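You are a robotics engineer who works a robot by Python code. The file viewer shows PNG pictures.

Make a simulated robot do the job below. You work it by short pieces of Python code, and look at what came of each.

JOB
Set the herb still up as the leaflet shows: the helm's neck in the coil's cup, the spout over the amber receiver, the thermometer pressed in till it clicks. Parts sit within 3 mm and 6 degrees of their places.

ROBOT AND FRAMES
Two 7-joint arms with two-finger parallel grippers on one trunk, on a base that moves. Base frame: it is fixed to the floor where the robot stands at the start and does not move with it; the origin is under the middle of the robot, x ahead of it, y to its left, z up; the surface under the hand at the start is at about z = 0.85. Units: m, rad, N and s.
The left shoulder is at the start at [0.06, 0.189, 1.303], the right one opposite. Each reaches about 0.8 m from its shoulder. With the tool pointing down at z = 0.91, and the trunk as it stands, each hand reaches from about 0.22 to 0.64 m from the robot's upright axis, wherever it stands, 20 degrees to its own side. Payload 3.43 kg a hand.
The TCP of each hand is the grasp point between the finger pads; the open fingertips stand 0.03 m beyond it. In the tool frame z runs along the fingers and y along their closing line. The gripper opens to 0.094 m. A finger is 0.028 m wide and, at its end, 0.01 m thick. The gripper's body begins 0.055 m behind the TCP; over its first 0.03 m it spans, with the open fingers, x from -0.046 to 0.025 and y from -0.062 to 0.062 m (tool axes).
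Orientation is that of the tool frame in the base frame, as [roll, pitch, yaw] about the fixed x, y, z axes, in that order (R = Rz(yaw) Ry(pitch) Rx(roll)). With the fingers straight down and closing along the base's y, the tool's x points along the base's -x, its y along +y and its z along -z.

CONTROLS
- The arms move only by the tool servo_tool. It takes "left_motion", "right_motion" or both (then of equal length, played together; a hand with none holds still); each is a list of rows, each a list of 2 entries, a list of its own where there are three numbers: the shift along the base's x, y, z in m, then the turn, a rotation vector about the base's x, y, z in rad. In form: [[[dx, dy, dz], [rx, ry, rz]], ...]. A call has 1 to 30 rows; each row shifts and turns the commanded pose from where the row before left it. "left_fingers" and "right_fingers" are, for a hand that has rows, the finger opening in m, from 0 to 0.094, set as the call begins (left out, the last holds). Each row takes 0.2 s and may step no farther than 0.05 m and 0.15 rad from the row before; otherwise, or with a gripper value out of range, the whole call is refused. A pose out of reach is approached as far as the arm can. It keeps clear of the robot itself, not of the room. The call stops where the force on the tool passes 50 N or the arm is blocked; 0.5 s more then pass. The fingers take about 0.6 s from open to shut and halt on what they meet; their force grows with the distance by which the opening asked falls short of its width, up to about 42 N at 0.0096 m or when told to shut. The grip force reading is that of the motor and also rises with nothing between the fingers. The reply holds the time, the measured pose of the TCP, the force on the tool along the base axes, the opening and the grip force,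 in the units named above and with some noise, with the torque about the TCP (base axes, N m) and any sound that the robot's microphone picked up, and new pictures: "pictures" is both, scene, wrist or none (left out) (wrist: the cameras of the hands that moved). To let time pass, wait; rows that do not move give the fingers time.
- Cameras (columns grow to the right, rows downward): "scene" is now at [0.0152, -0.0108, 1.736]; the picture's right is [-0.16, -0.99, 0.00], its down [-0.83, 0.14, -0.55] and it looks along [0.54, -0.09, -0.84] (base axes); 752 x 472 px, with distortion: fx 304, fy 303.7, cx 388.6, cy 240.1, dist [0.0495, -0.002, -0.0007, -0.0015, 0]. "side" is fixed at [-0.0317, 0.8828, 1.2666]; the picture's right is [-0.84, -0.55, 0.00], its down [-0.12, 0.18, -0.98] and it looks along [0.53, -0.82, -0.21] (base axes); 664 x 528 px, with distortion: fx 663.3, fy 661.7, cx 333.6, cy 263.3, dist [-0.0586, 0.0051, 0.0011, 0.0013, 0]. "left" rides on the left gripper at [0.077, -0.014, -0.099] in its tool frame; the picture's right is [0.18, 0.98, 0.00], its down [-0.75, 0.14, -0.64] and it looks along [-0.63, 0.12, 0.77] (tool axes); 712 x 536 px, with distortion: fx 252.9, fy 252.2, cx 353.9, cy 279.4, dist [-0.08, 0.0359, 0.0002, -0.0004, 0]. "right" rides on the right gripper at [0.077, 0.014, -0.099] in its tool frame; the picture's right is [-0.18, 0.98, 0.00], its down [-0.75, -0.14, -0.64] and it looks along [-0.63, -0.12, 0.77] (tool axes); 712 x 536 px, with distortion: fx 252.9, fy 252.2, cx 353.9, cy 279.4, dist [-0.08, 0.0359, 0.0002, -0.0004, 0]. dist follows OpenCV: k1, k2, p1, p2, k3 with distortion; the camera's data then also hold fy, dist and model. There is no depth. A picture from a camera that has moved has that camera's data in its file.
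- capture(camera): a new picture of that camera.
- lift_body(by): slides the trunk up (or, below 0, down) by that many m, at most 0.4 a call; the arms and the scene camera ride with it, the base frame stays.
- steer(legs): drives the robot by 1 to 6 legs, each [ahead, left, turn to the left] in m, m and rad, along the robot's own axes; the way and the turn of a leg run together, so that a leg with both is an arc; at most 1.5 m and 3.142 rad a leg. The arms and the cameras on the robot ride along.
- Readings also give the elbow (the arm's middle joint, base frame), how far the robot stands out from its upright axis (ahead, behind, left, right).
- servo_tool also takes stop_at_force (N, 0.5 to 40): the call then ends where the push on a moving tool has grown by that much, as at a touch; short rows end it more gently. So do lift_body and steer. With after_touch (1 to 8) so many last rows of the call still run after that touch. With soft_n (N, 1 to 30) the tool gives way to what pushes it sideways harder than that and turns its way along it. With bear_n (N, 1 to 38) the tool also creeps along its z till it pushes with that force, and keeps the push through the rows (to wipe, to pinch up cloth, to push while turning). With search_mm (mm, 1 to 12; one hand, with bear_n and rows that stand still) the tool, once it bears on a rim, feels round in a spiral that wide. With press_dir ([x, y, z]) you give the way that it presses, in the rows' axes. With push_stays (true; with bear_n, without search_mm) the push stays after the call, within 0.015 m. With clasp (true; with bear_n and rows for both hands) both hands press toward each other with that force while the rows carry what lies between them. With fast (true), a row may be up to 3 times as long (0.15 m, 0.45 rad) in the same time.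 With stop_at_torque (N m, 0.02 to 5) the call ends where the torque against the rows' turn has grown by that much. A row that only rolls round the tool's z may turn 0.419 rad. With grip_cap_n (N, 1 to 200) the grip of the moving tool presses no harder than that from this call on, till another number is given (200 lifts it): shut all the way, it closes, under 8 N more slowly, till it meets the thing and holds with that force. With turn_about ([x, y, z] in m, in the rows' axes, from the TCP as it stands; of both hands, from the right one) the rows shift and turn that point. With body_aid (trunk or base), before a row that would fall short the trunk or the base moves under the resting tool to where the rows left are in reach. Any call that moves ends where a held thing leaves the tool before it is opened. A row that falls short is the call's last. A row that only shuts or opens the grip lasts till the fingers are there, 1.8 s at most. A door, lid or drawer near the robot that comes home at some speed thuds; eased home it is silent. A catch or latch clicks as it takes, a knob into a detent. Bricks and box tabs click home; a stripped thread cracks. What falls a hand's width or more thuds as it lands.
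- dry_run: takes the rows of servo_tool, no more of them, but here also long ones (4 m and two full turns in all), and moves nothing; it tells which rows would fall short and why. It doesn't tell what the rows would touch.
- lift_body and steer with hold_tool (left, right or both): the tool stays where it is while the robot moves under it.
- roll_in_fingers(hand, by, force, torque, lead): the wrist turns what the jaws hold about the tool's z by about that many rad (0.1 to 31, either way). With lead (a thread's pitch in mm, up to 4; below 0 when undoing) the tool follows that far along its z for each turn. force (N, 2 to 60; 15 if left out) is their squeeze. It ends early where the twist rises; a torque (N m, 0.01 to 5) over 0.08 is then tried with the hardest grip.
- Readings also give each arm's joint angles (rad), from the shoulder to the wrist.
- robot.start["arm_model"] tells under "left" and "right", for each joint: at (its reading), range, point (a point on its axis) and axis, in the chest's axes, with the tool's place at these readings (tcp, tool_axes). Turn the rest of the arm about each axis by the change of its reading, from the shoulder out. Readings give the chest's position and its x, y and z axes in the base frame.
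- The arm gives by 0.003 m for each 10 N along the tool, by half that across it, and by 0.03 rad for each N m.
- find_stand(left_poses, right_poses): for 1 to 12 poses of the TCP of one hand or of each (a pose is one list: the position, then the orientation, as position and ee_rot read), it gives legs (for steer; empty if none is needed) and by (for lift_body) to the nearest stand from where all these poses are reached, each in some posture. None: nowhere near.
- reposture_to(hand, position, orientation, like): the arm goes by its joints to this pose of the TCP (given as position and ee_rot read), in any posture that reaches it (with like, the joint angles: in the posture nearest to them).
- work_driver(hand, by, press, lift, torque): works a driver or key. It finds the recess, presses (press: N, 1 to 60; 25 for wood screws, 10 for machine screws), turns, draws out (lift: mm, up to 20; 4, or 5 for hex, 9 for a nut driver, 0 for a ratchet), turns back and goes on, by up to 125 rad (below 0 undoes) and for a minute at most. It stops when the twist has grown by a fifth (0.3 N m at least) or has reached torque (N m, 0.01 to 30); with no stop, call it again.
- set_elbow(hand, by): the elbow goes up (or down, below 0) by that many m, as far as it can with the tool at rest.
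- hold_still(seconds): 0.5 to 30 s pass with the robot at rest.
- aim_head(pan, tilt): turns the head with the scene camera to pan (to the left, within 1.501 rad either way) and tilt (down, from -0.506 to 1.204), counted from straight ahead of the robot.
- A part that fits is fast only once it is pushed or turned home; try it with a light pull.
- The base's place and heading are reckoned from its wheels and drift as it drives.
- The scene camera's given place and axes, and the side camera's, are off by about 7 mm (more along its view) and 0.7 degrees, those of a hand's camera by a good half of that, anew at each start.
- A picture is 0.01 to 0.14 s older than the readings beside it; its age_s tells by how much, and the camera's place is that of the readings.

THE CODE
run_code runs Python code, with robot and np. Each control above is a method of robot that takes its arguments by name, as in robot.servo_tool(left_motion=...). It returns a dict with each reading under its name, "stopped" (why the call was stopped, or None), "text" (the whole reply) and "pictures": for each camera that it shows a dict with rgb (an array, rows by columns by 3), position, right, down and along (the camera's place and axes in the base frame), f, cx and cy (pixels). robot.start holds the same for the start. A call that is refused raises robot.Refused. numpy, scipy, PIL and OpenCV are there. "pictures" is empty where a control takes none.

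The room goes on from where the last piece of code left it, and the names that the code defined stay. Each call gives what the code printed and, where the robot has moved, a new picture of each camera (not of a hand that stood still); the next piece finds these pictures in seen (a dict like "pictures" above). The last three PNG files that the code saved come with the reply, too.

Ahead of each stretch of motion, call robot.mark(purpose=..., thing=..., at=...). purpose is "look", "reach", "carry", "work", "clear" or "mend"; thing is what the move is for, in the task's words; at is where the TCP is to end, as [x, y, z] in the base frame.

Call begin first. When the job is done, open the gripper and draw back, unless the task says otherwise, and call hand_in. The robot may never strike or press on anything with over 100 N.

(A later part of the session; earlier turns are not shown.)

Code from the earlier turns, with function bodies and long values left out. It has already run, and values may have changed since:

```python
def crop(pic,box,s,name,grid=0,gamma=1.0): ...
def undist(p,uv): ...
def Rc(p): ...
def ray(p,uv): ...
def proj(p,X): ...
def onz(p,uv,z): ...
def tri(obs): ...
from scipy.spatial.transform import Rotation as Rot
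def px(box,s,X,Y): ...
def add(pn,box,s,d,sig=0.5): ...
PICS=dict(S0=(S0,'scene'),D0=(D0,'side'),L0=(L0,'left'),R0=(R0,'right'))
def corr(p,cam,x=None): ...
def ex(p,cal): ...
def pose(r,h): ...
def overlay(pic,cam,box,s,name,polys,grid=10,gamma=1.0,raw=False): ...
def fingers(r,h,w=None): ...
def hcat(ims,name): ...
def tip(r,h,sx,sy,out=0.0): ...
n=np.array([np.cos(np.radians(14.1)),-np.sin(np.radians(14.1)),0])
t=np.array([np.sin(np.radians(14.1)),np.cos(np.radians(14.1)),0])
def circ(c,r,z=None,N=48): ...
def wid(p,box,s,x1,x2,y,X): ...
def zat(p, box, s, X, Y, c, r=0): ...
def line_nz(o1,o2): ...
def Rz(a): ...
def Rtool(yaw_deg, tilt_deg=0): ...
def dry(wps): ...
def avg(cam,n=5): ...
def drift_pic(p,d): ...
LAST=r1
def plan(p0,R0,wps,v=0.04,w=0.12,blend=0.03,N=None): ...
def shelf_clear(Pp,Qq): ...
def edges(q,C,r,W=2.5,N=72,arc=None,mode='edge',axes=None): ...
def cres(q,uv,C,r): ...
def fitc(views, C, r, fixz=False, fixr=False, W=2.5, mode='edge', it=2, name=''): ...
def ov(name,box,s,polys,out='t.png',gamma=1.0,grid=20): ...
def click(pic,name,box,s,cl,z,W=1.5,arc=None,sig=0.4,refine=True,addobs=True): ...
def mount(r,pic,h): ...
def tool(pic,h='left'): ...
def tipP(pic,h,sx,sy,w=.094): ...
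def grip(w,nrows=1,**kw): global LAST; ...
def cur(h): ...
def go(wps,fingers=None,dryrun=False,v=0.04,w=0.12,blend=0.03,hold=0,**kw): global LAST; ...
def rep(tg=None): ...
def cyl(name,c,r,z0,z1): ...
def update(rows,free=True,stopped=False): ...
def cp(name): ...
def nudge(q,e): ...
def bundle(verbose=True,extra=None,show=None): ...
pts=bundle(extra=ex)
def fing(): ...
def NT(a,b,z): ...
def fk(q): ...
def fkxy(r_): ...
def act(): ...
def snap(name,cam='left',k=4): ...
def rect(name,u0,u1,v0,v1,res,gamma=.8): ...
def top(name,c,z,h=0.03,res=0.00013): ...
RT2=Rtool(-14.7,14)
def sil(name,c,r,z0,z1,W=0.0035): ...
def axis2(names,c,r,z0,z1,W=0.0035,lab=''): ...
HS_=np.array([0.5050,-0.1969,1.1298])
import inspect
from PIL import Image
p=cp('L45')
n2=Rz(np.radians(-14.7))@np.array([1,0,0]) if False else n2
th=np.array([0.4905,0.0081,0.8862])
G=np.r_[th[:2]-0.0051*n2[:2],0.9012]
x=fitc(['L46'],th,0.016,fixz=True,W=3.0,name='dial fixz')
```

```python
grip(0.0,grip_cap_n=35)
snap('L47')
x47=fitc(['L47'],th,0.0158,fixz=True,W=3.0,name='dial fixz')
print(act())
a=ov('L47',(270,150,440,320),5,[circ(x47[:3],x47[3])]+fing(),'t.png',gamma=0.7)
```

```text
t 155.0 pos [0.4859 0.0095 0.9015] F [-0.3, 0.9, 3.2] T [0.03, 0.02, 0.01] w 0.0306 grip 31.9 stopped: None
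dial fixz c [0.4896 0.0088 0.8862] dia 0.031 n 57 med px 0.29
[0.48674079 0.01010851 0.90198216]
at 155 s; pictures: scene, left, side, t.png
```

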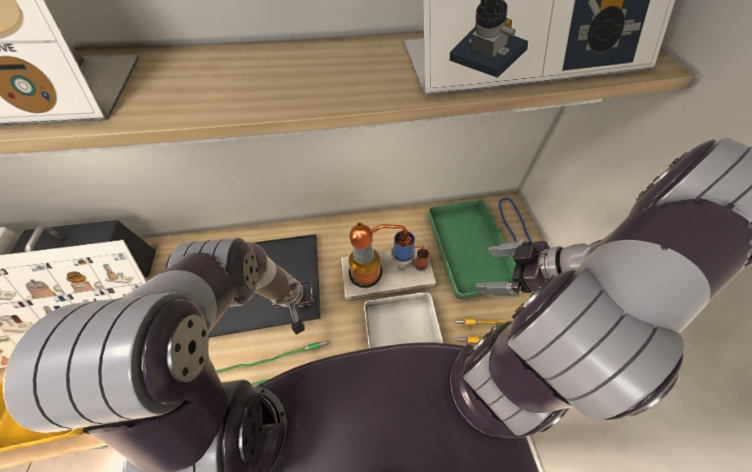

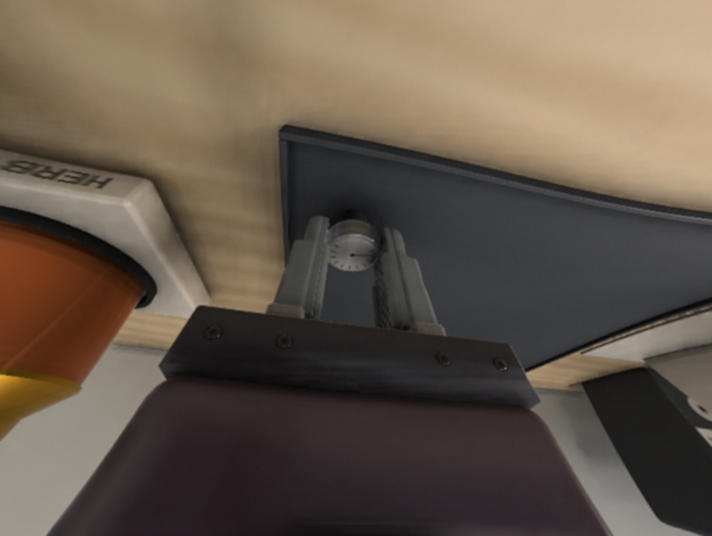

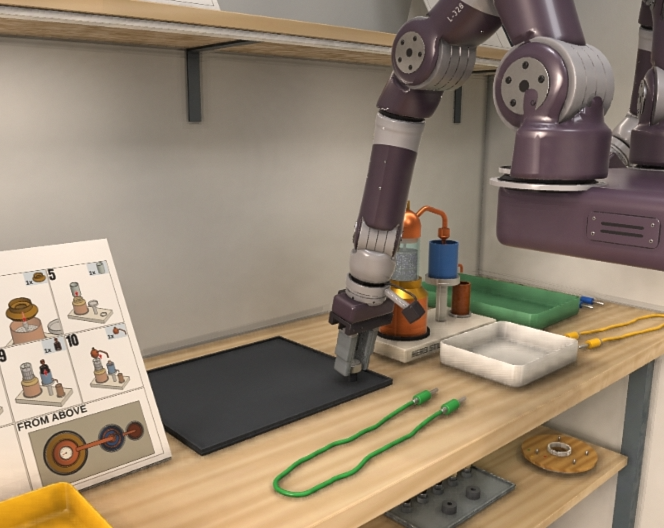

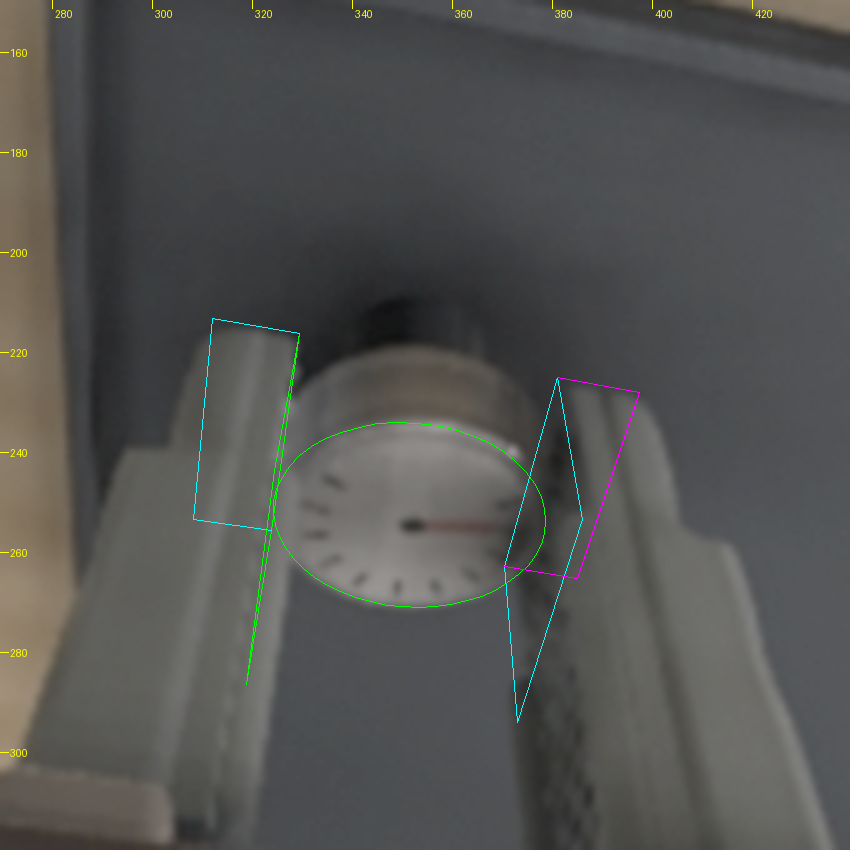

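```python
Tt=np.r_[HS_[:2]-0.0045*n2[:2],1.19]
robot.mark(purpose='carry',thing='thermometer',at=[*Tt[:2],1.158])
p0=cur('left')[0]
go([(p0+np.array([0,0,0.035]),RT2)],v=0.005,stop_at_force=10)
snap('L48');snap('D48','side');snap('R48','right')
print(act())
th48=th+np.array([0,0,0.035])
b=ov('D48',(320,310,390,390),10,cyl('D48',th48,0.016,0.874+.035,0.8866+.035),'u.png',gamma=0.7)
c=ov('R48',(425,150,475,200),16,cyl('R48',th48,0.016,0.874+.035,0.8866+.035),'v.png',gamma=0.7)
a=ov('L48',(270,150,440,320),5,[circ(th48,0.016)]+fing(),'t.png',gamma=0.7)
```

```text
t 157.2 pos [0.4861 0.0096 0.9369] F [-0.2, 0.1, -0.3] T [0.02, 0.0, -0.03] w 0.0306 grip 31.7 stopped: None
   err mm [0.3 0.1 0.4] deg [-0.03  0.08  0.02] raw [[1.0, 1.5, 1.3], [1.5, -0.4, 2.4]] q [-0.052, 0.227, 1.583, 1.086, -0.791, 0.01, 0.84]
[0.48679726 0.01022906 0.93762455]
at 157 s; pictures: scene, left, side, u.png, v.png, t.png
```

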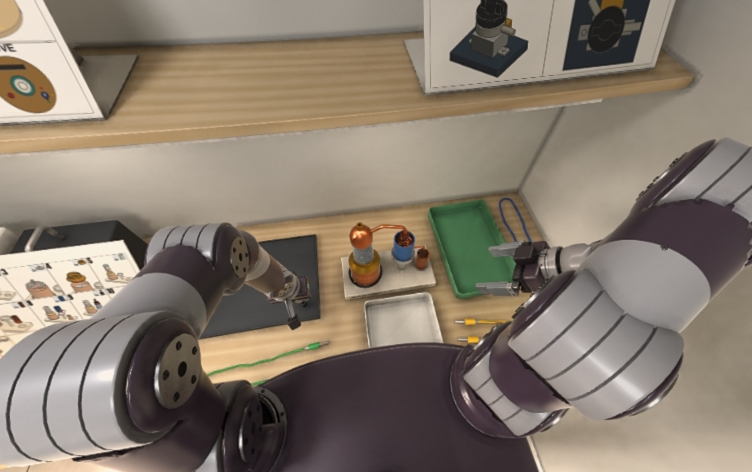

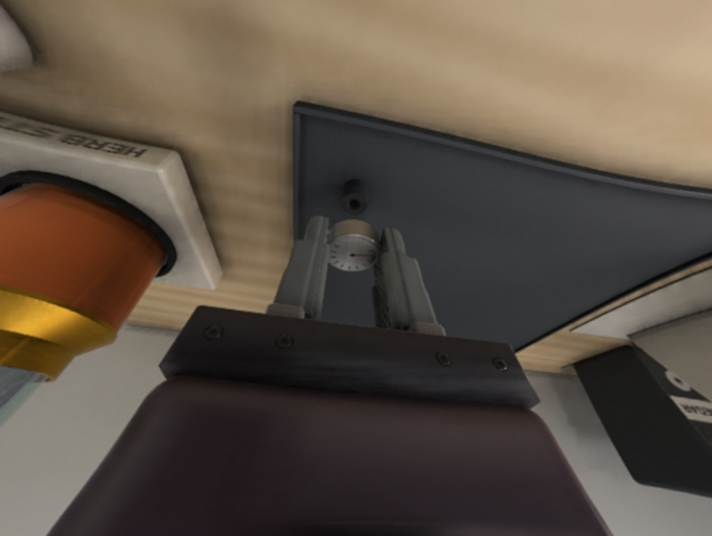

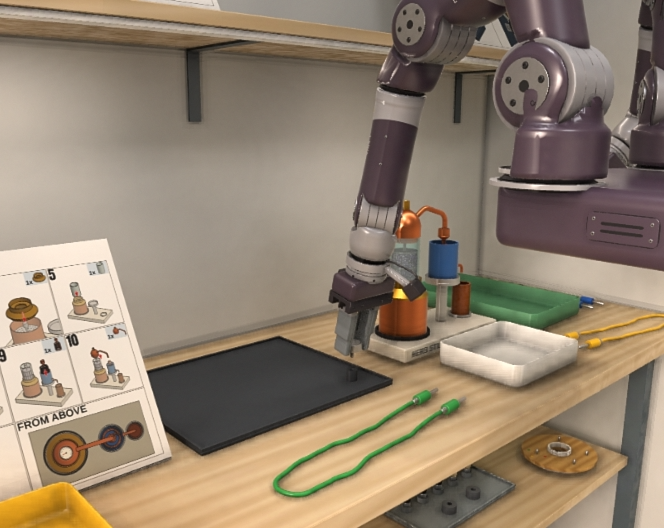

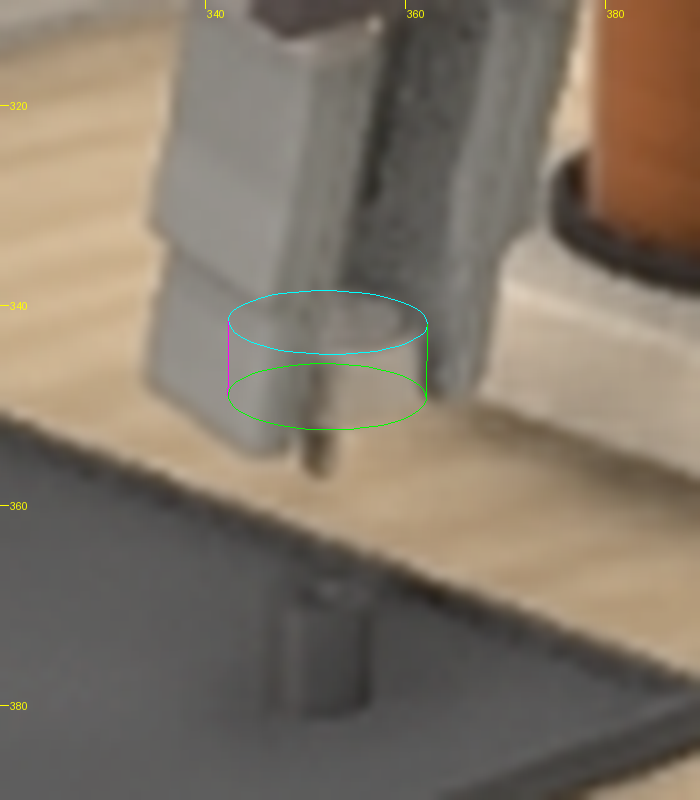

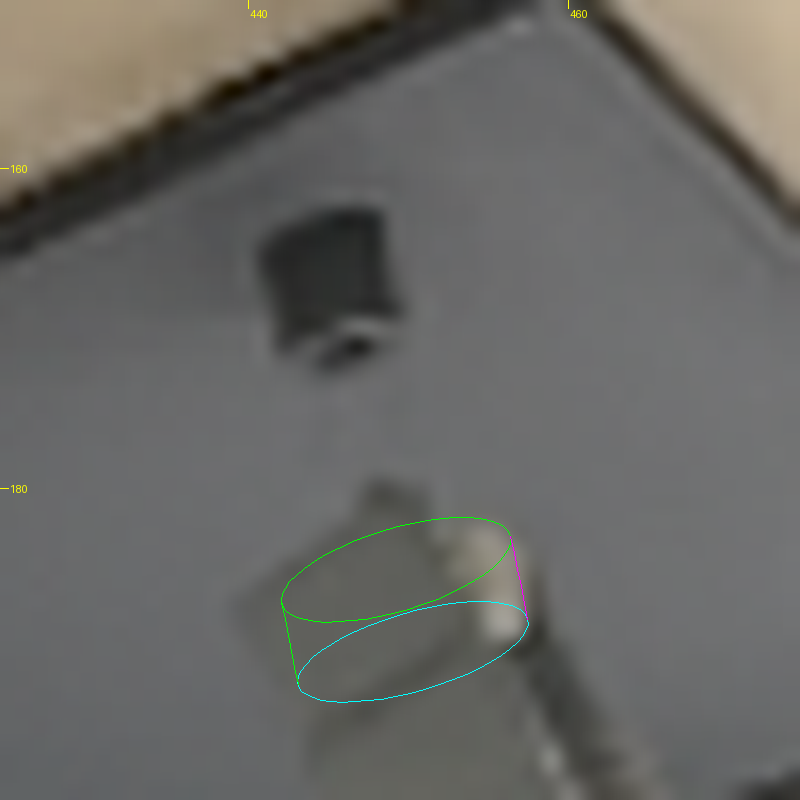

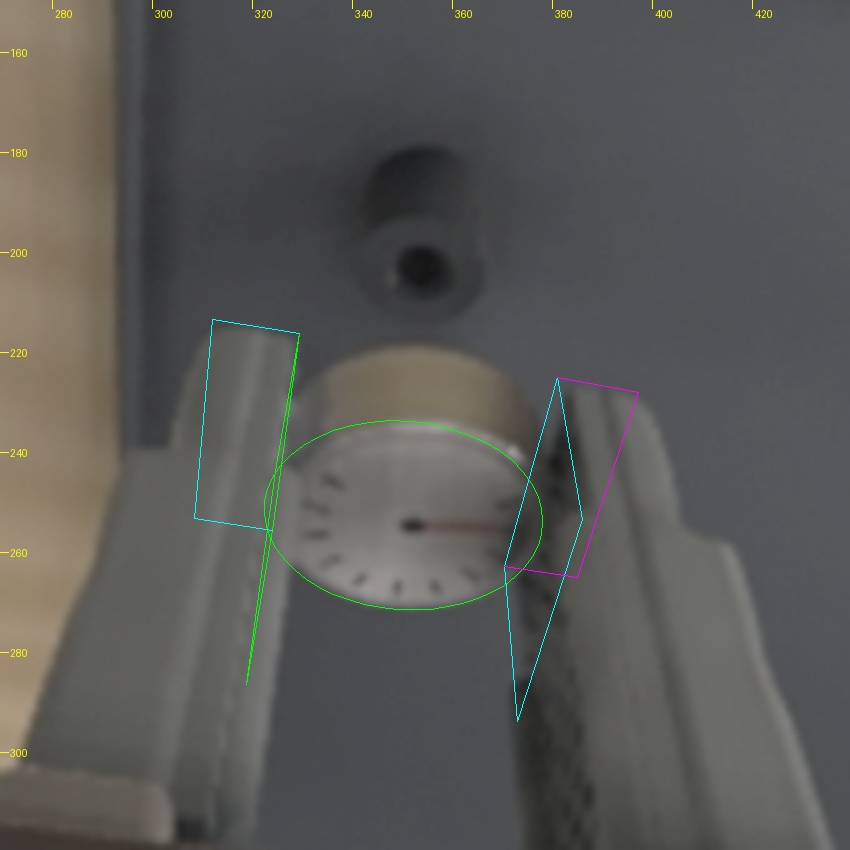

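```python
A48=act().copy(); R48_=cur('left')[1].copy()
xh=click('L48','holder',(270,150),5,[(357,268),(420,215),(486,272),(420,324)],0.8735,addobs=False)
xhh=click('L48','holderhole',(270,150),5,[(395,268),(420,245),(452,270),(422,295)],0.8735,addobs=False)
print('stem offset from TCP',(xh[:3]+0.00115*t-A48).round(4))
off=(np.array([0.4903,0.0081,0])+0.00115*t-A48)[:2]; print(off, off@n[:2], off@t[:2])
Tt=np.r_[HS_[:2]-off,1.192]
robot.mark(purpose='carry',thing='thermometer',at=[*Tt[:2],1.158])
go([(Tt+0.085*t,RT2),(Tt,RT2)],v=0.032,blend=0.04)
snap('L49');snap('D49','side');snap('R49','right')
print(act())
a=ov('L49',(270,150,440,320),5,[circ(HS_,0.008),circ(HS_,0.004)],'t.png',gamma=0.7)
b=ov('D49',(375,160,455,240),10,[circ(HS_,0.008)],'u.png',gamma=0.8)
c=ov('R49',(365,260,435,330),11,[circ(HS_,0.008)],'v.png',gamma=0.8)
```

```text
holder clicks [0.4909 0.0079 0.8735] 0.0181
   refined c [0.4911 0.0078 0.8735] dia 0.018 n 70 med px 0.13
holderhole clicks [0.4907 0.0082 0.8735] 0.0082
   refined c [0.4902 0.0081 0.8735] dia 0.0065 n 62 med px 0.05
stem offset from TCP [ 0.0046 -0.0013 -0.0641]
[ 0.0037829  -0.00101371] 0.0039158840613538574 -6.159989496077506e-05
t 160.1 pos [ 0.5017 -0.1962  1.1922] F [-0.1, -0.6, -0.4] T [0.02, 0.02, 0.02] w 0.0311 grip 31.6 stopped: None
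   err mm [ 0.4 -0.3  0.2] deg [-0.02  0.05  0.05] raw [[1.8, -1.4, 0.6], [2.5, -1.5, 1.9]] q [-0.546, 0.415, 0.251, 1.681, -0.218, 0.597, 0.712]
[ 0.5031137  -0.19709793  1.1927285 ]
at 160 s; pictures: scene, left, side, t.png, u.png, v.png
```

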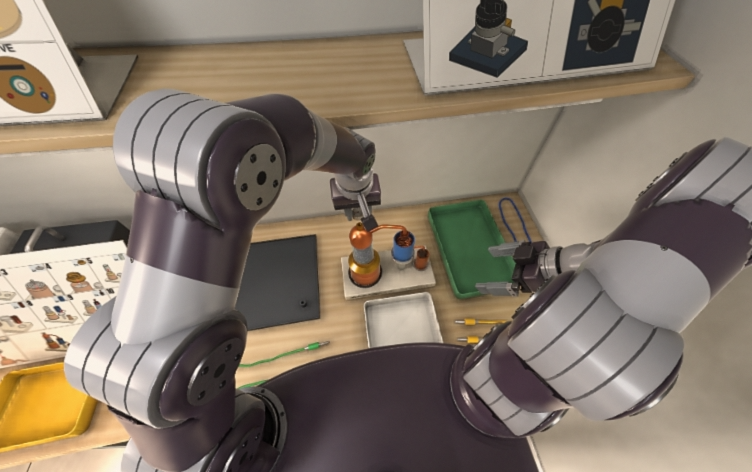

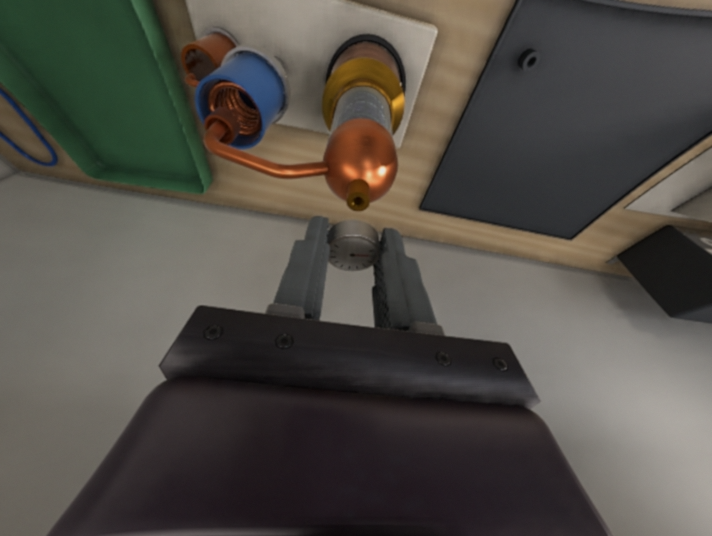

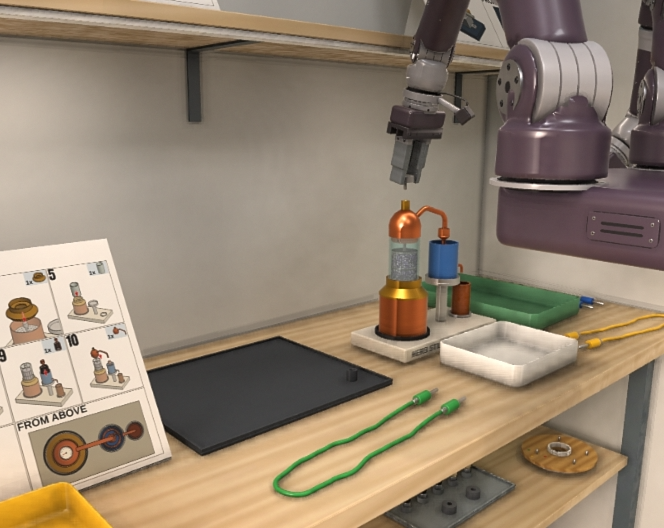

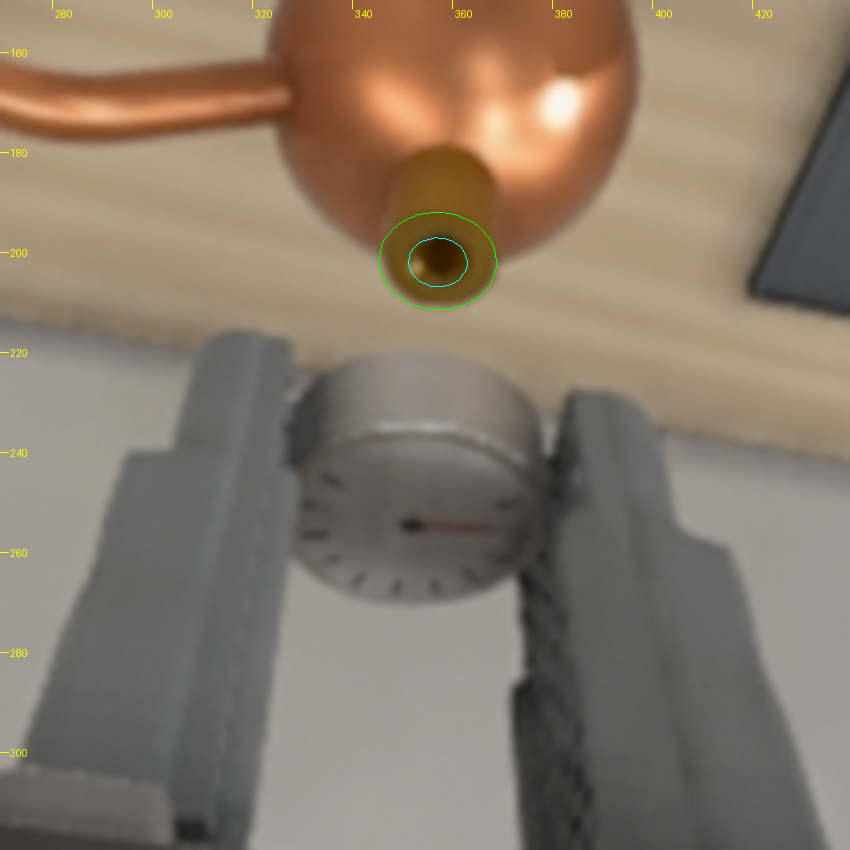

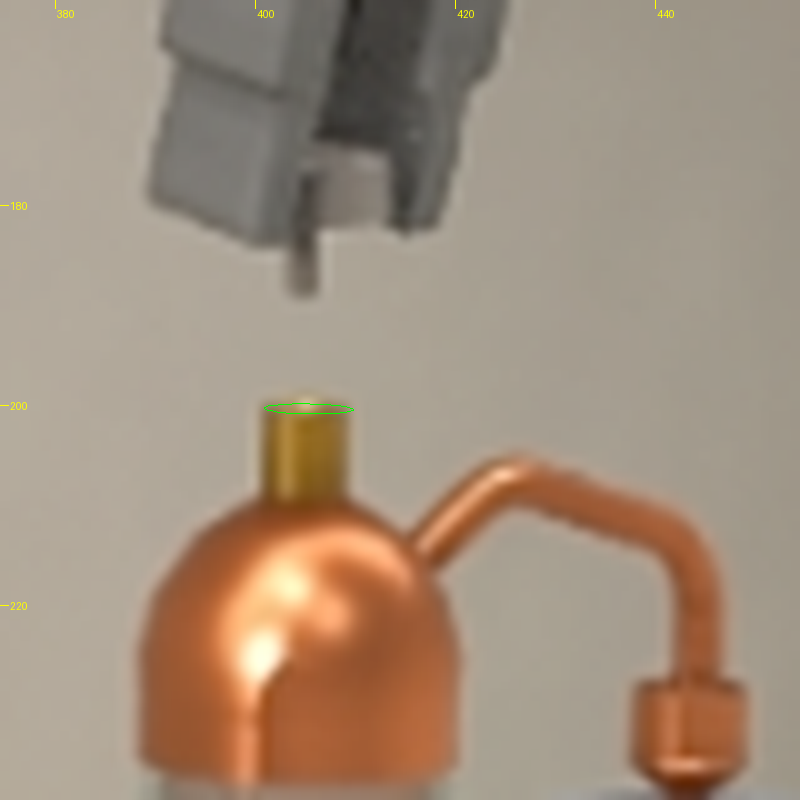

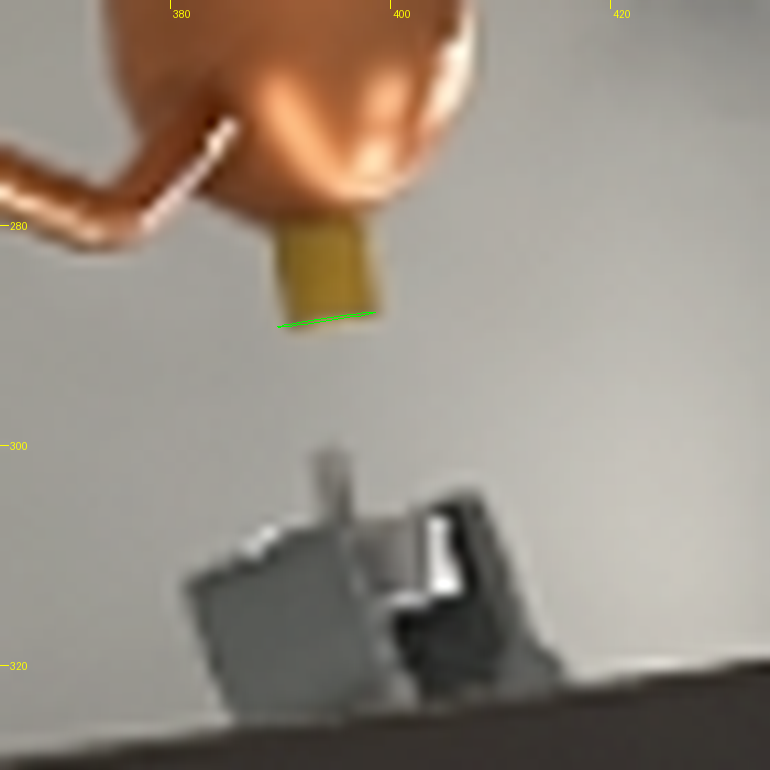

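```python
A49=act().copy()
so=axis2(['D49','R49'],HS_,0.0075,1.116,1.128,lab='socket')
st=axis2(['D49','R49'],HS_+np.array([0.0017,-0.001,0]),0.003,1.1535,1.159,W=0.0025,lab='stem')
print('stem-socket',((st-so)*1e3).round(2),'n,t',((st-so)@n[:2]*1e3).round(2),((st-so)@t[:2]*1e3).round(2))
xs=click('L49','sockhole',(270,150),5,[(412,258),(439,236),(466,258),(439,280)],1.1298,addobs=False)
xo=fitc(['L49'],HS_,0.0078,fixz=True,W=1.5,name='socket outer')
print('hole rel TCP now',(xs[:3]-A49).round(4),' ref',(xhh[:3]+0.00115*t-A48).round(4))
print('outer rel TCP now',(xo[:3]-A49).round(4),' ref',(xh[:3]+0.00115*t-A48).round(4))
print('rot diff',np.degrees(Rot.from_matrix(cur('left')[1]@R48_.T).as_rotvec()).round(2))
b=ov('D49',(390,175,420,215),22,cyl('D49',st,0.003,1.151,1.163)+cyl('D49',so,0.0077,1.112,1.1298),'u.png',gamma=0.9)
c=ov('R49',(380,275,410,315),22,cyl('R49',st,0.003,1.151,1.163)+cyl('R49',so,0.0077,1.112,1.1298),'v.png',gamma=0.9)
```

```text
socket [ 0.5051 -0.1958] widths [np.float64(0.0158), np.float64(0.0151)]
stem [ 0.5076 -0.1985] widths [np.float64(0.0054), np.float64(0.0059)]
stem-socket [ 2.52 -2.74] n,t 3.11 -2.04
sockhole clicks [ 0.5043 -0.1967  1.1298] 0.0073
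   refined c [ 0.5038 -0.1962  1.1298] dia 0.0062 n 72 med px 0.16
socket outer c [ 0.5045 -0.1965  1.1298] dia 0.0154 n 72 med px 0.09
hole rel TCP now [ 0.0007  0.0009 -0.0629]  ref [ 0.0037 -0.001  -0.0641]
outer rel TCP now [ 0.0013  0.0006 -0.0629]  ref [ 0.0046 -0.0013 -0.0641]
rot diff [ 0.01 -0.03  0.03]
at 160 s; pictures: u.png, v.png
```

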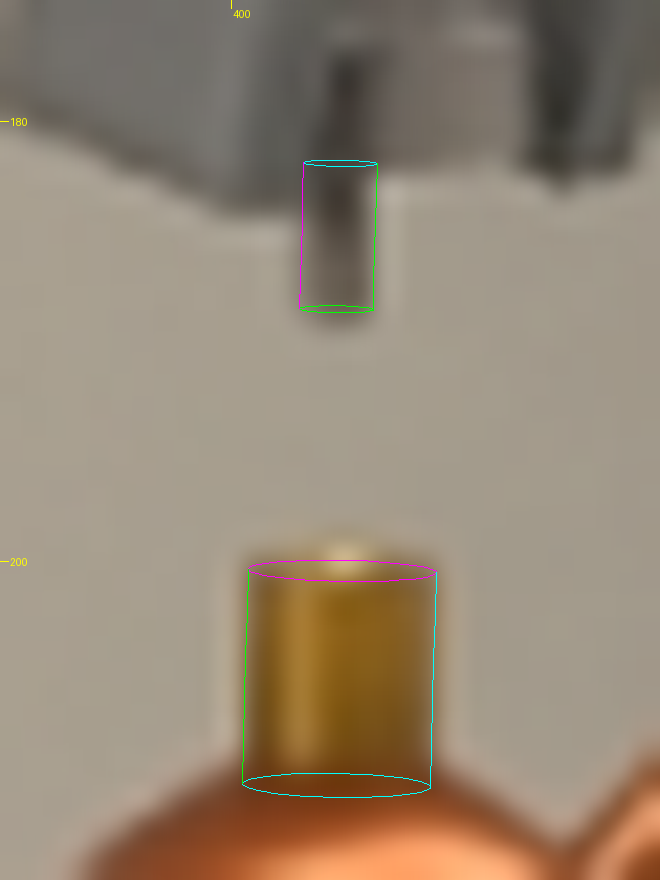

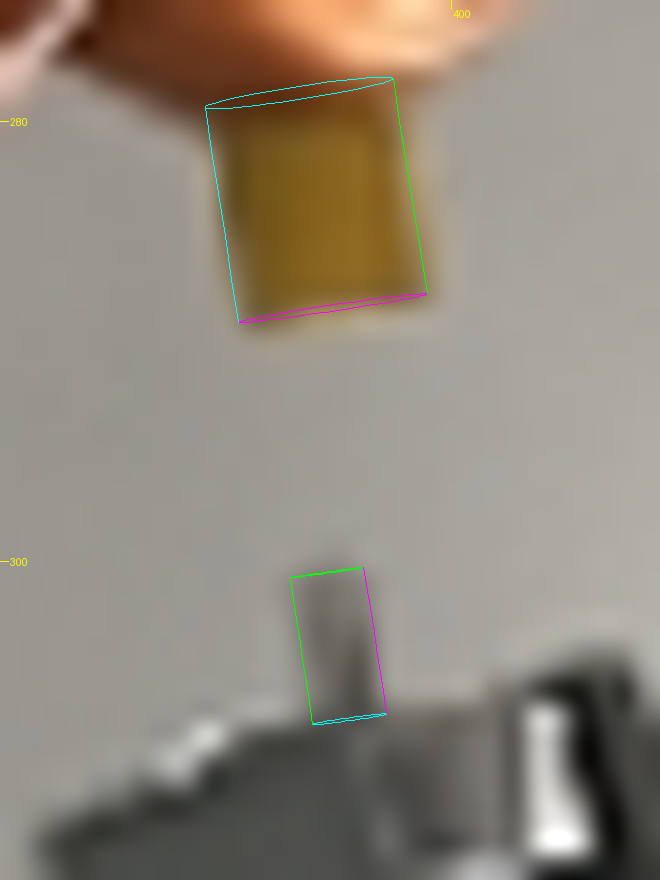

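```python
Ta=np.array([0.5003,-0.1949,1.1765])
go([(Ta,RT2)],v=0.006)
snap('L50');snap('D50','side');snap('R50','right')
A50=act().copy(); print(A50)
dz=A50[2]-A49[2]
so=axis2(['D50','R50'],HS_,0.0075,1.116,1.128,lab='socket')
st=axis2(['D50','R50'],np.r_[so,0],0.003,1.1535+dz,1.159+dz,W=0.0025,lab='stem')
print('stem-socket',((st-so)*1e3).round(2),'n,t',((st-so)@n[:2]*1e3).round(2),((st-so)@t[:2]*1e3).round(2))
b=ov('D50',(390,175,420,215),22,cyl('D50',st,0.003,1.151+dz,1.163+dz)+cyl('D50',so,0.0077,1.112,1.1298),'u.png',gamma=0.9)
c=ov('R50',(380,275,410,315),22,cyl('R50',st,0.003,1.151+dz,1.163+dz)+cyl('R50',so,0.0077,1.112,1.1298),'v.png',gamma=0.9)
a=ov('L50',(300,170,410,290),7,[circ(xo[:3],0.0077),circ(xo[:3],0.0035)],'t.png',gamma=0.7)
```

```text
t 161.3 pos [ 0.5004 -0.195   1.1767] F [-0.3, -0.1, 0.5] T [0.04, 0.0, 0.0] w 0.0311 grip 31.7 stopped: None
   err mm [ 0.1 -0.1  0.2] deg [0.   0.06 0.06] raw [[0.6, -0.8, 0.2], [-0.1, -0.2, 1.8]] q [-0.548, 0.424, 0.276, 1.695, -0.236, 0.552, 0.737]
[ 0.50025754 -0.19510395  1.17708871]
socket [ 0.5051 -0.1958] widths [np.float64(0.0158), np.float64(0.015)]
stem [ 0.5054 -0.1968] widths [np.float64(0.0055), np.float64(0.0062)]
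stem-socket [ 0.31 -1.04] n,t 0.55 -0.93
at 161 s; pictures: scene, left, side, u.png, v.png, t.png
```

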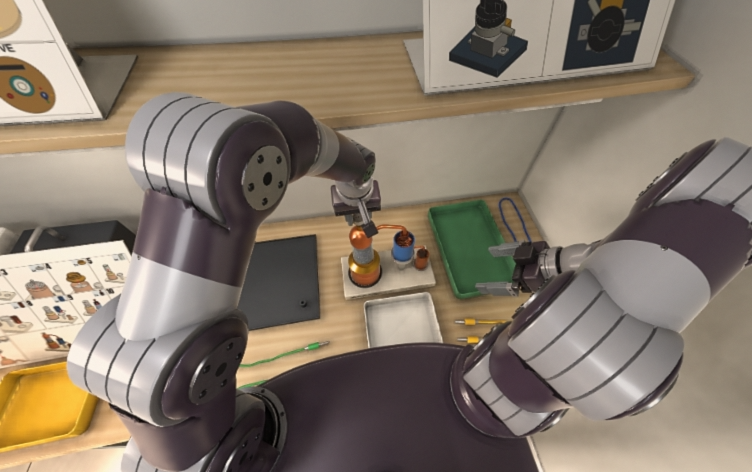

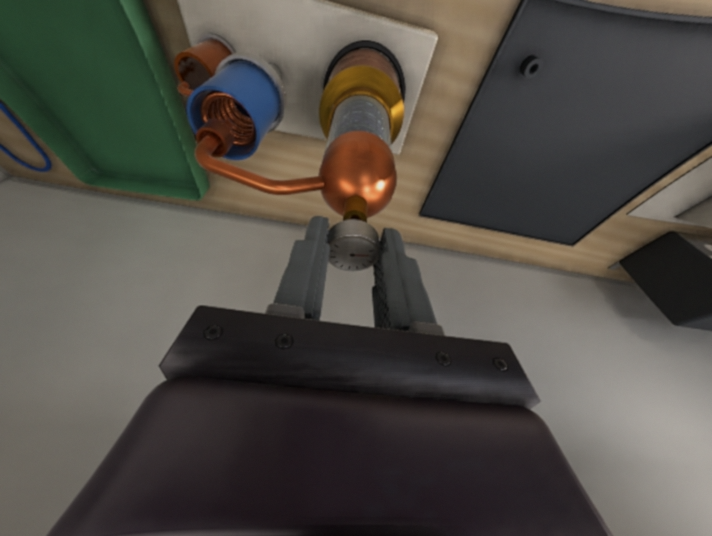

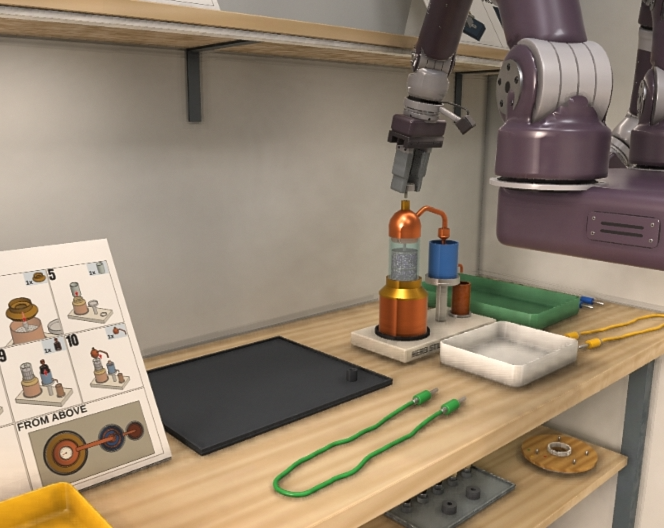

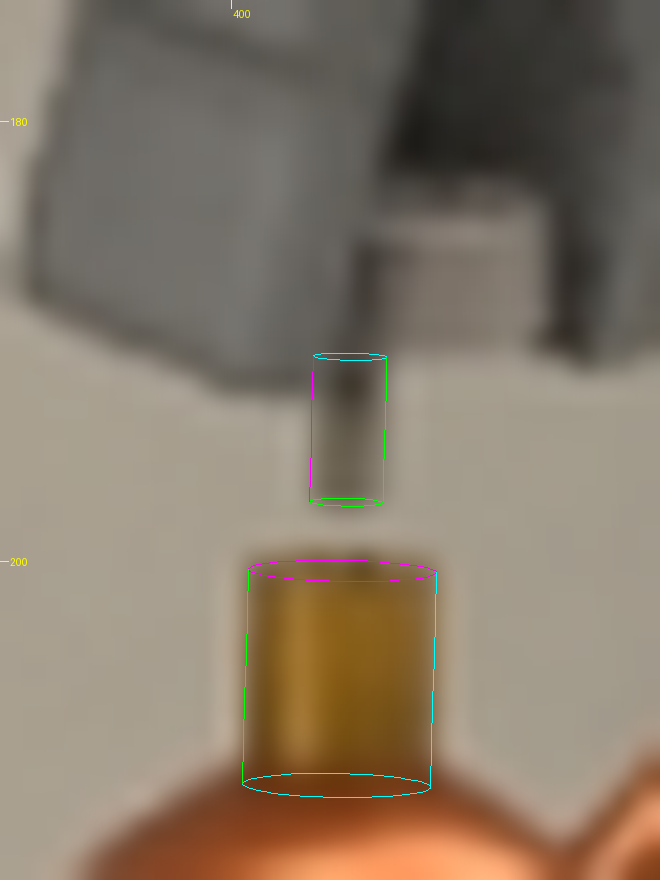

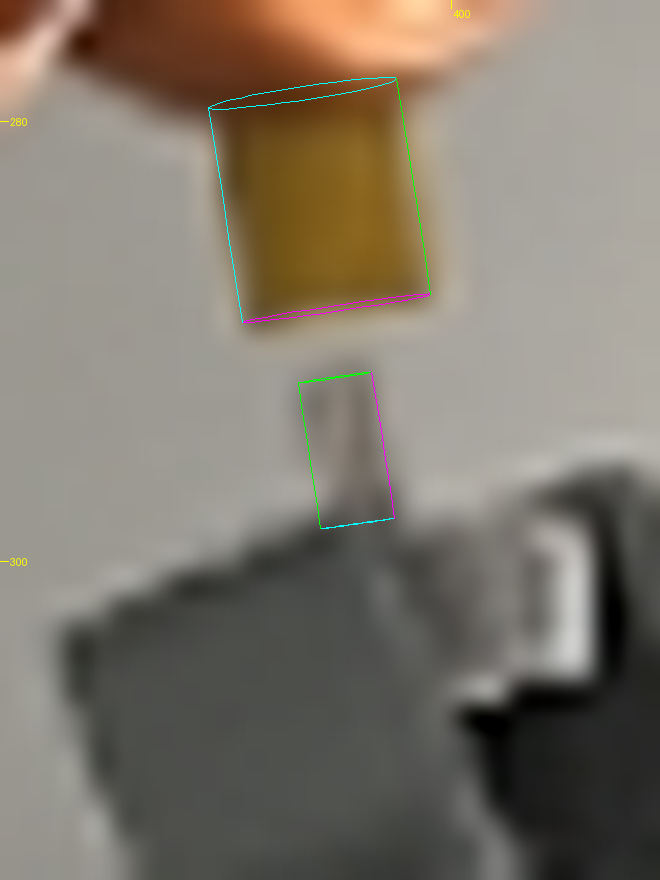

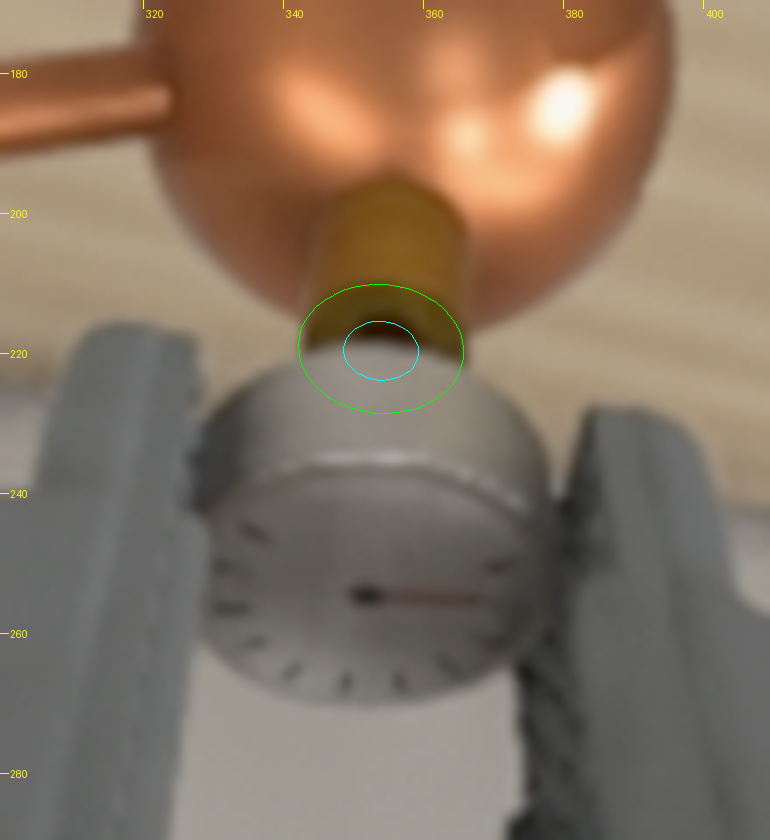

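```python
p0=cur('left')[0]
Tb=p0+np.array([-0.0002,0.0008,-0.0028]); Tc=np.r_[Tb[:2],1.1585]
robot.mark(purpose='work',thing='thermometer',at=Tc.tolist())
go([(Tb,RT2),(Tc,RT2)],v=0.002,blend=0.001,stop_at_force=4)
print(LAST['text'])
snap('L51');snap('D51','side');snap('R51','right')
A51=act().copy(); print(A51)
dz=A51[2]-A49[2]
b=ov('D51',(385,175,425,220),20,cyl('D51',so,0.0077,1.112,1.1298),'u.png',gamma=0.9)
c=ov('R51',(375,270,415,315),20,cyl('R51',so,0.0077,1.112,1.1298),'v.png',gamma=0.9)
a=ov('L51',(300,170,410,290),7,[circ(xo[:3],0.0077)],'t.png',gamma=0.7)
```

```text
t 163.6 pos [ 0.5001 -0.1944  1.1651] F [0.1, 0.1, -1.8] T [-0.02, -0.01, 0.02] w 0.0311 grip 31.9 stopped: stopped in row 9 (left hand): the force on the tool changed by as much as was asked; the commanded pose now lies on the row's line, as far along as the tool got
   err mm [-0.  -0.2  6.6] deg [-0.    0.06  0.05] raw [[0.7, -0.0, -0.1], [-0.9, -1.1, 0.1]] q [-0.546, 0.44, 0.293, 1.695, -0.25, 0.518, 0.749]
    stopped in row 9 (left hand): the force on the tool changed by as much as was asked; the commanded pose now lies on the row's line, as far along as the tool got
t: 163.6
left_position: [0.5008, -0.1944, 1.165]
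left_ee_rot: [-3.139, 0.239, 2.89]
left_ft_force: [0.1, 0.1, -1.8]
left_torque: [-0.02, -0.01, 0.02]
left_gripper_width: 0.0311
left_finger_force: 31.9
left_joint angles: [-0.546, 0.44, 0.293, 1.695, -0.25, 0.518, 0.749]
left_elbow: [0.312, -0.031, 1.5481]
right_position: [0.2686, -0.4325, 1.1306]
right_ee_rot: [3.135, 0.787, -2.447]
right_ft_force: [-0.1, -0.3, 0.4]
right_torque: [0.04, 0.0, -0.02]
right_gripper_width: 0.094
right_finger_force: 0.1
right_joint angles: [1.026, 0.002, 1.028, 1.766, 0.909, 0.965, -2.751]
right_elbow: [0.1166, -0.4073, 1.5145]
left joints allow a turn about the tool's z of: [3.665, -2.269]
trunk travel left (down, up): [-0.88, 0.11]
robot x, y, heading: [0.0678, -0.0567, -0.254]
stands out: [0.485, 0.254, 0.277, 0.487]
chest position: [0.067, -0.0608, 1.3078]
chest axes: [[0.9683, -0.2498, -0.0012], [0.2498, 0.9683, 0.0013], [0.0008, -0.0015, 1.0]]
head pan, tilt: [-0.164, 0.993]
stops so far: 1
stopped in row 9 (left hand): the force on the tool changed by as much as was asked; the commanded pose now lies on the row's line, as far along as the tool got
[ 0.50022754 -0.19448953  1.16507628]
at 164 s; pictures: scene, left, side, u.png, v.png, t.png
```

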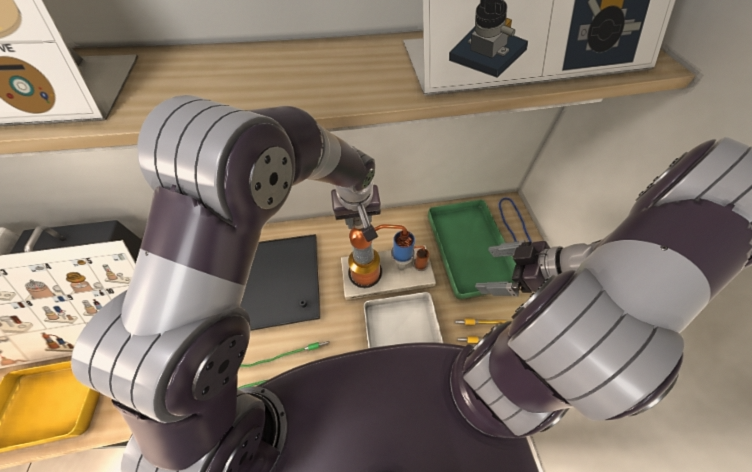

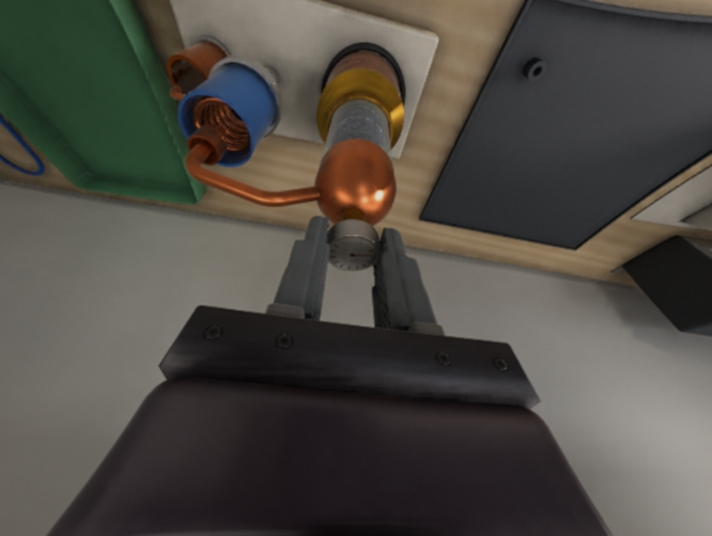

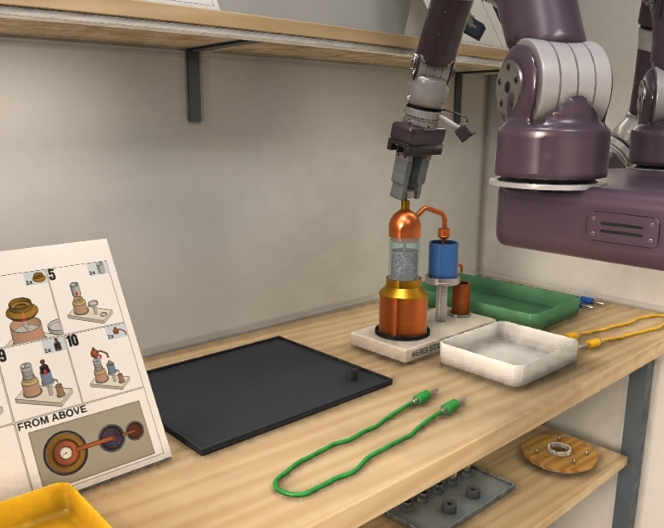

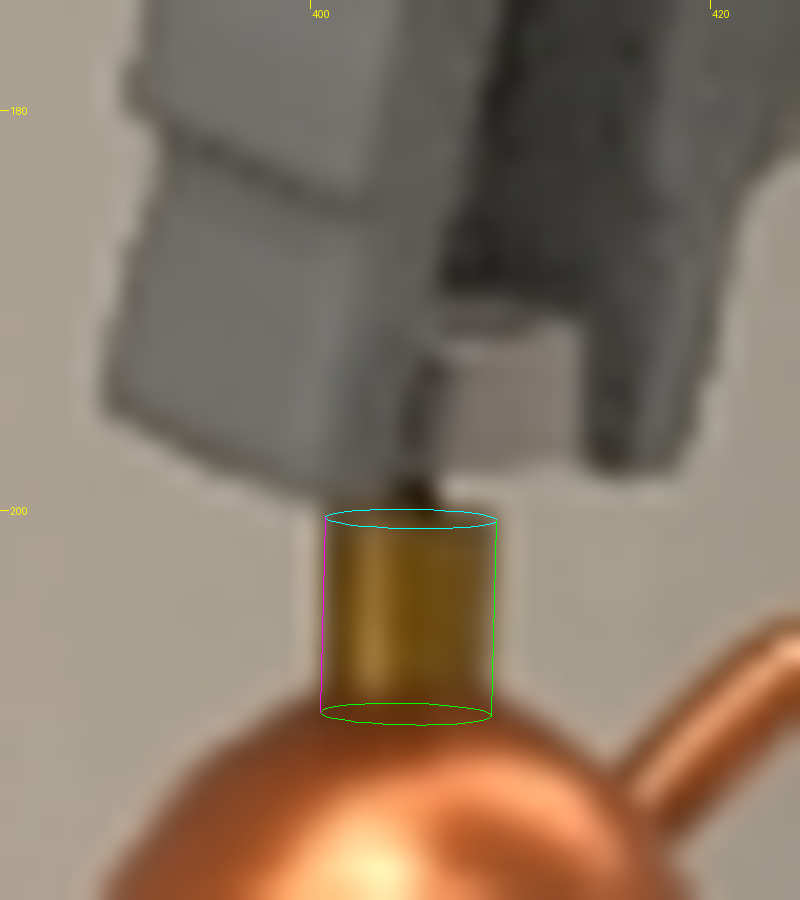

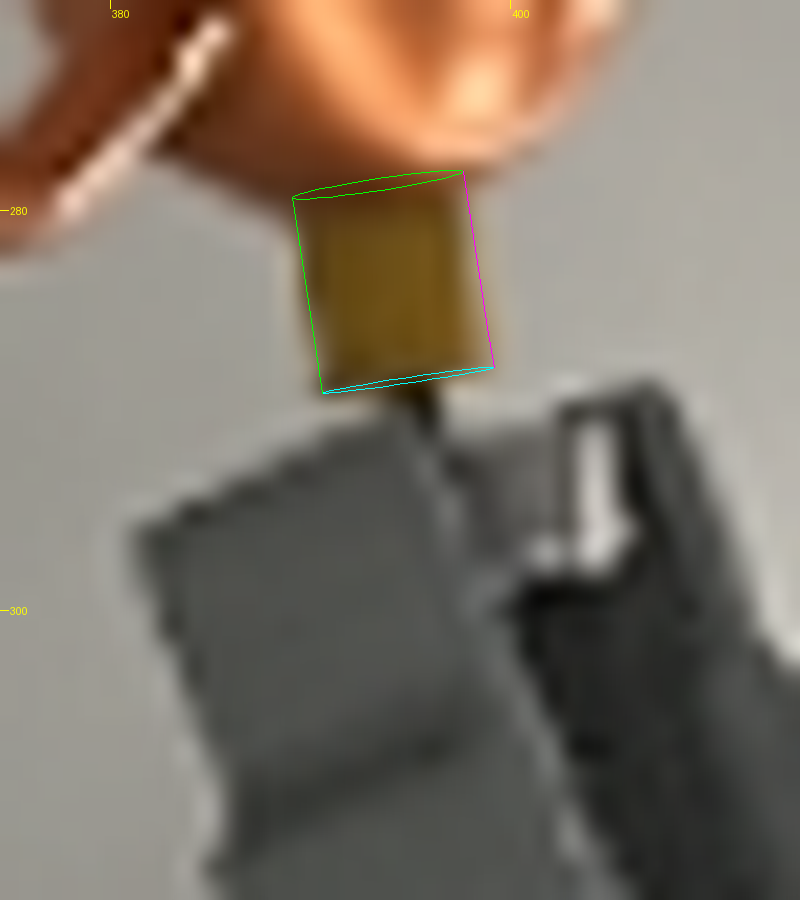

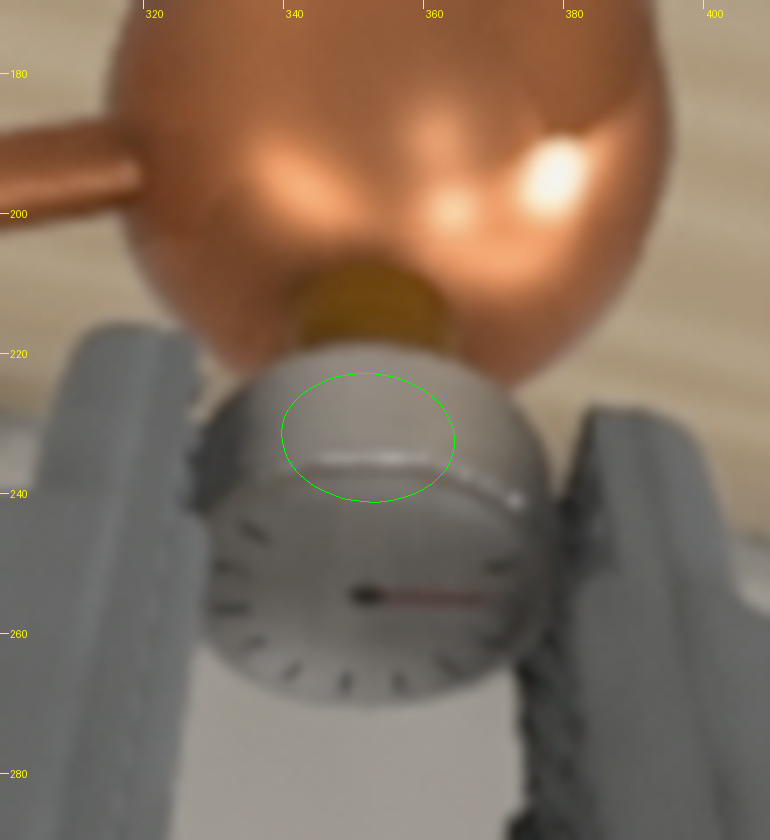

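```python
p0=cur('left')[0]
Td=p0+np.array([0,0,-0.0095])+0.0004*n
robot.mark(purpose='work',thing='thermometer',at=Td.tolist())
go([(Td,RT2)],v=0.0013,stop_at_force=20,hold=2)
print(LAST['text'])
snap('L52');snap('D52','side');snap('R52','right')
A52=act().copy(); print(A52)
b=ov('D52',(385,175,425,220),20,cyl('D52',so,0.0077,1.112,1.1298),'u.png',gamma=0.9)
c=ov('R52',(375,270,415,315),20,cyl('R52',so,0.0077,1.112,1.1298),'v.png',gamma=0.9)
a=ov('L52',(300,170,410,290),7,[circ(xo[:3],0.0077)],'t.png',gamma=0.7)
```

```text
!! off [-0.5  0.9  5.7]
t 165.9 pos [ 0.5    -0.1935  1.1613] F [-0.4, -1.2, 6.2] T [0.0, -0.04, -0.01] w 0.0311 grip 32.0 stopped: None
   err mm [-0.5  0.9  5.7] deg [-0.31 -0.03  0.19] raw [[0.9, 0.4, -0.5], [-0.9, -0.4, 0.5]] q [-0.545, 0.445, 0.302, 1.698, -0.257, 0.494, 0.757]
    heard: snap
t: 165.9
left_position: [0.5009, -0.1931, 1.1608]
left_ee_rot: [-3.136, 0.247, 2.891]
left_ft_force: [-0.4, -1.2, 6.2]
left_mean force: [-0.05, -1.48, 6.41]
left_torque: [0.0, -0.04, -0.01]
left_gripper_width: 0.0311
left_finger_force: 32.0
left_joint angles: [-0.545, 0.445, 0.302, 1.698, -0.257, 0.494, 0.757]
left_elbow: [0.3133, -0.0319, 1.5444]
right_position: [0.2679, -0.4323, 1.1307]
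right_ee_rot: [3.134, 0.786, -2.446]
right_ft_force: [0.0, -0.1, -0.7]
right_mean force: [0.41, 0.11, -0.34]
right_torque: [-0.04, -0.03, -0.02]
right_gripper_width: 0.094
right_finger_force: 0.1
right_joint angles: [1.025, 0.002, 1.03, 1.766, 0.911, 0.965, -2.751]
right_elbow: [0.1166, -0.4073, 1.5145]
left joints allow a turn about the tool's z of: [3.665, -2.269]
trunk travel left (down, up): [-0.88, 0.11]
robot x, y, heading: [0.0678, -0.0567, -0.254]
stands out: [0.485, 0.254, 0.277, 0.487]
chest position: [0.0655, -0.0611, 1.3079]
chest axes: [[0.9683, -0.2498, -0.0005], [0.2498, 0.9683, 0.0014], [0.0002, -0.0015, 1.0]]
head pan, tilt: [-0.164, 0.993]
heard: snap
stops so far: 1
[ 0.50031623 -0.19386823  1.16130799]
at 166 s; pictures: scene, left, side, u.png, v.png, t.png
```

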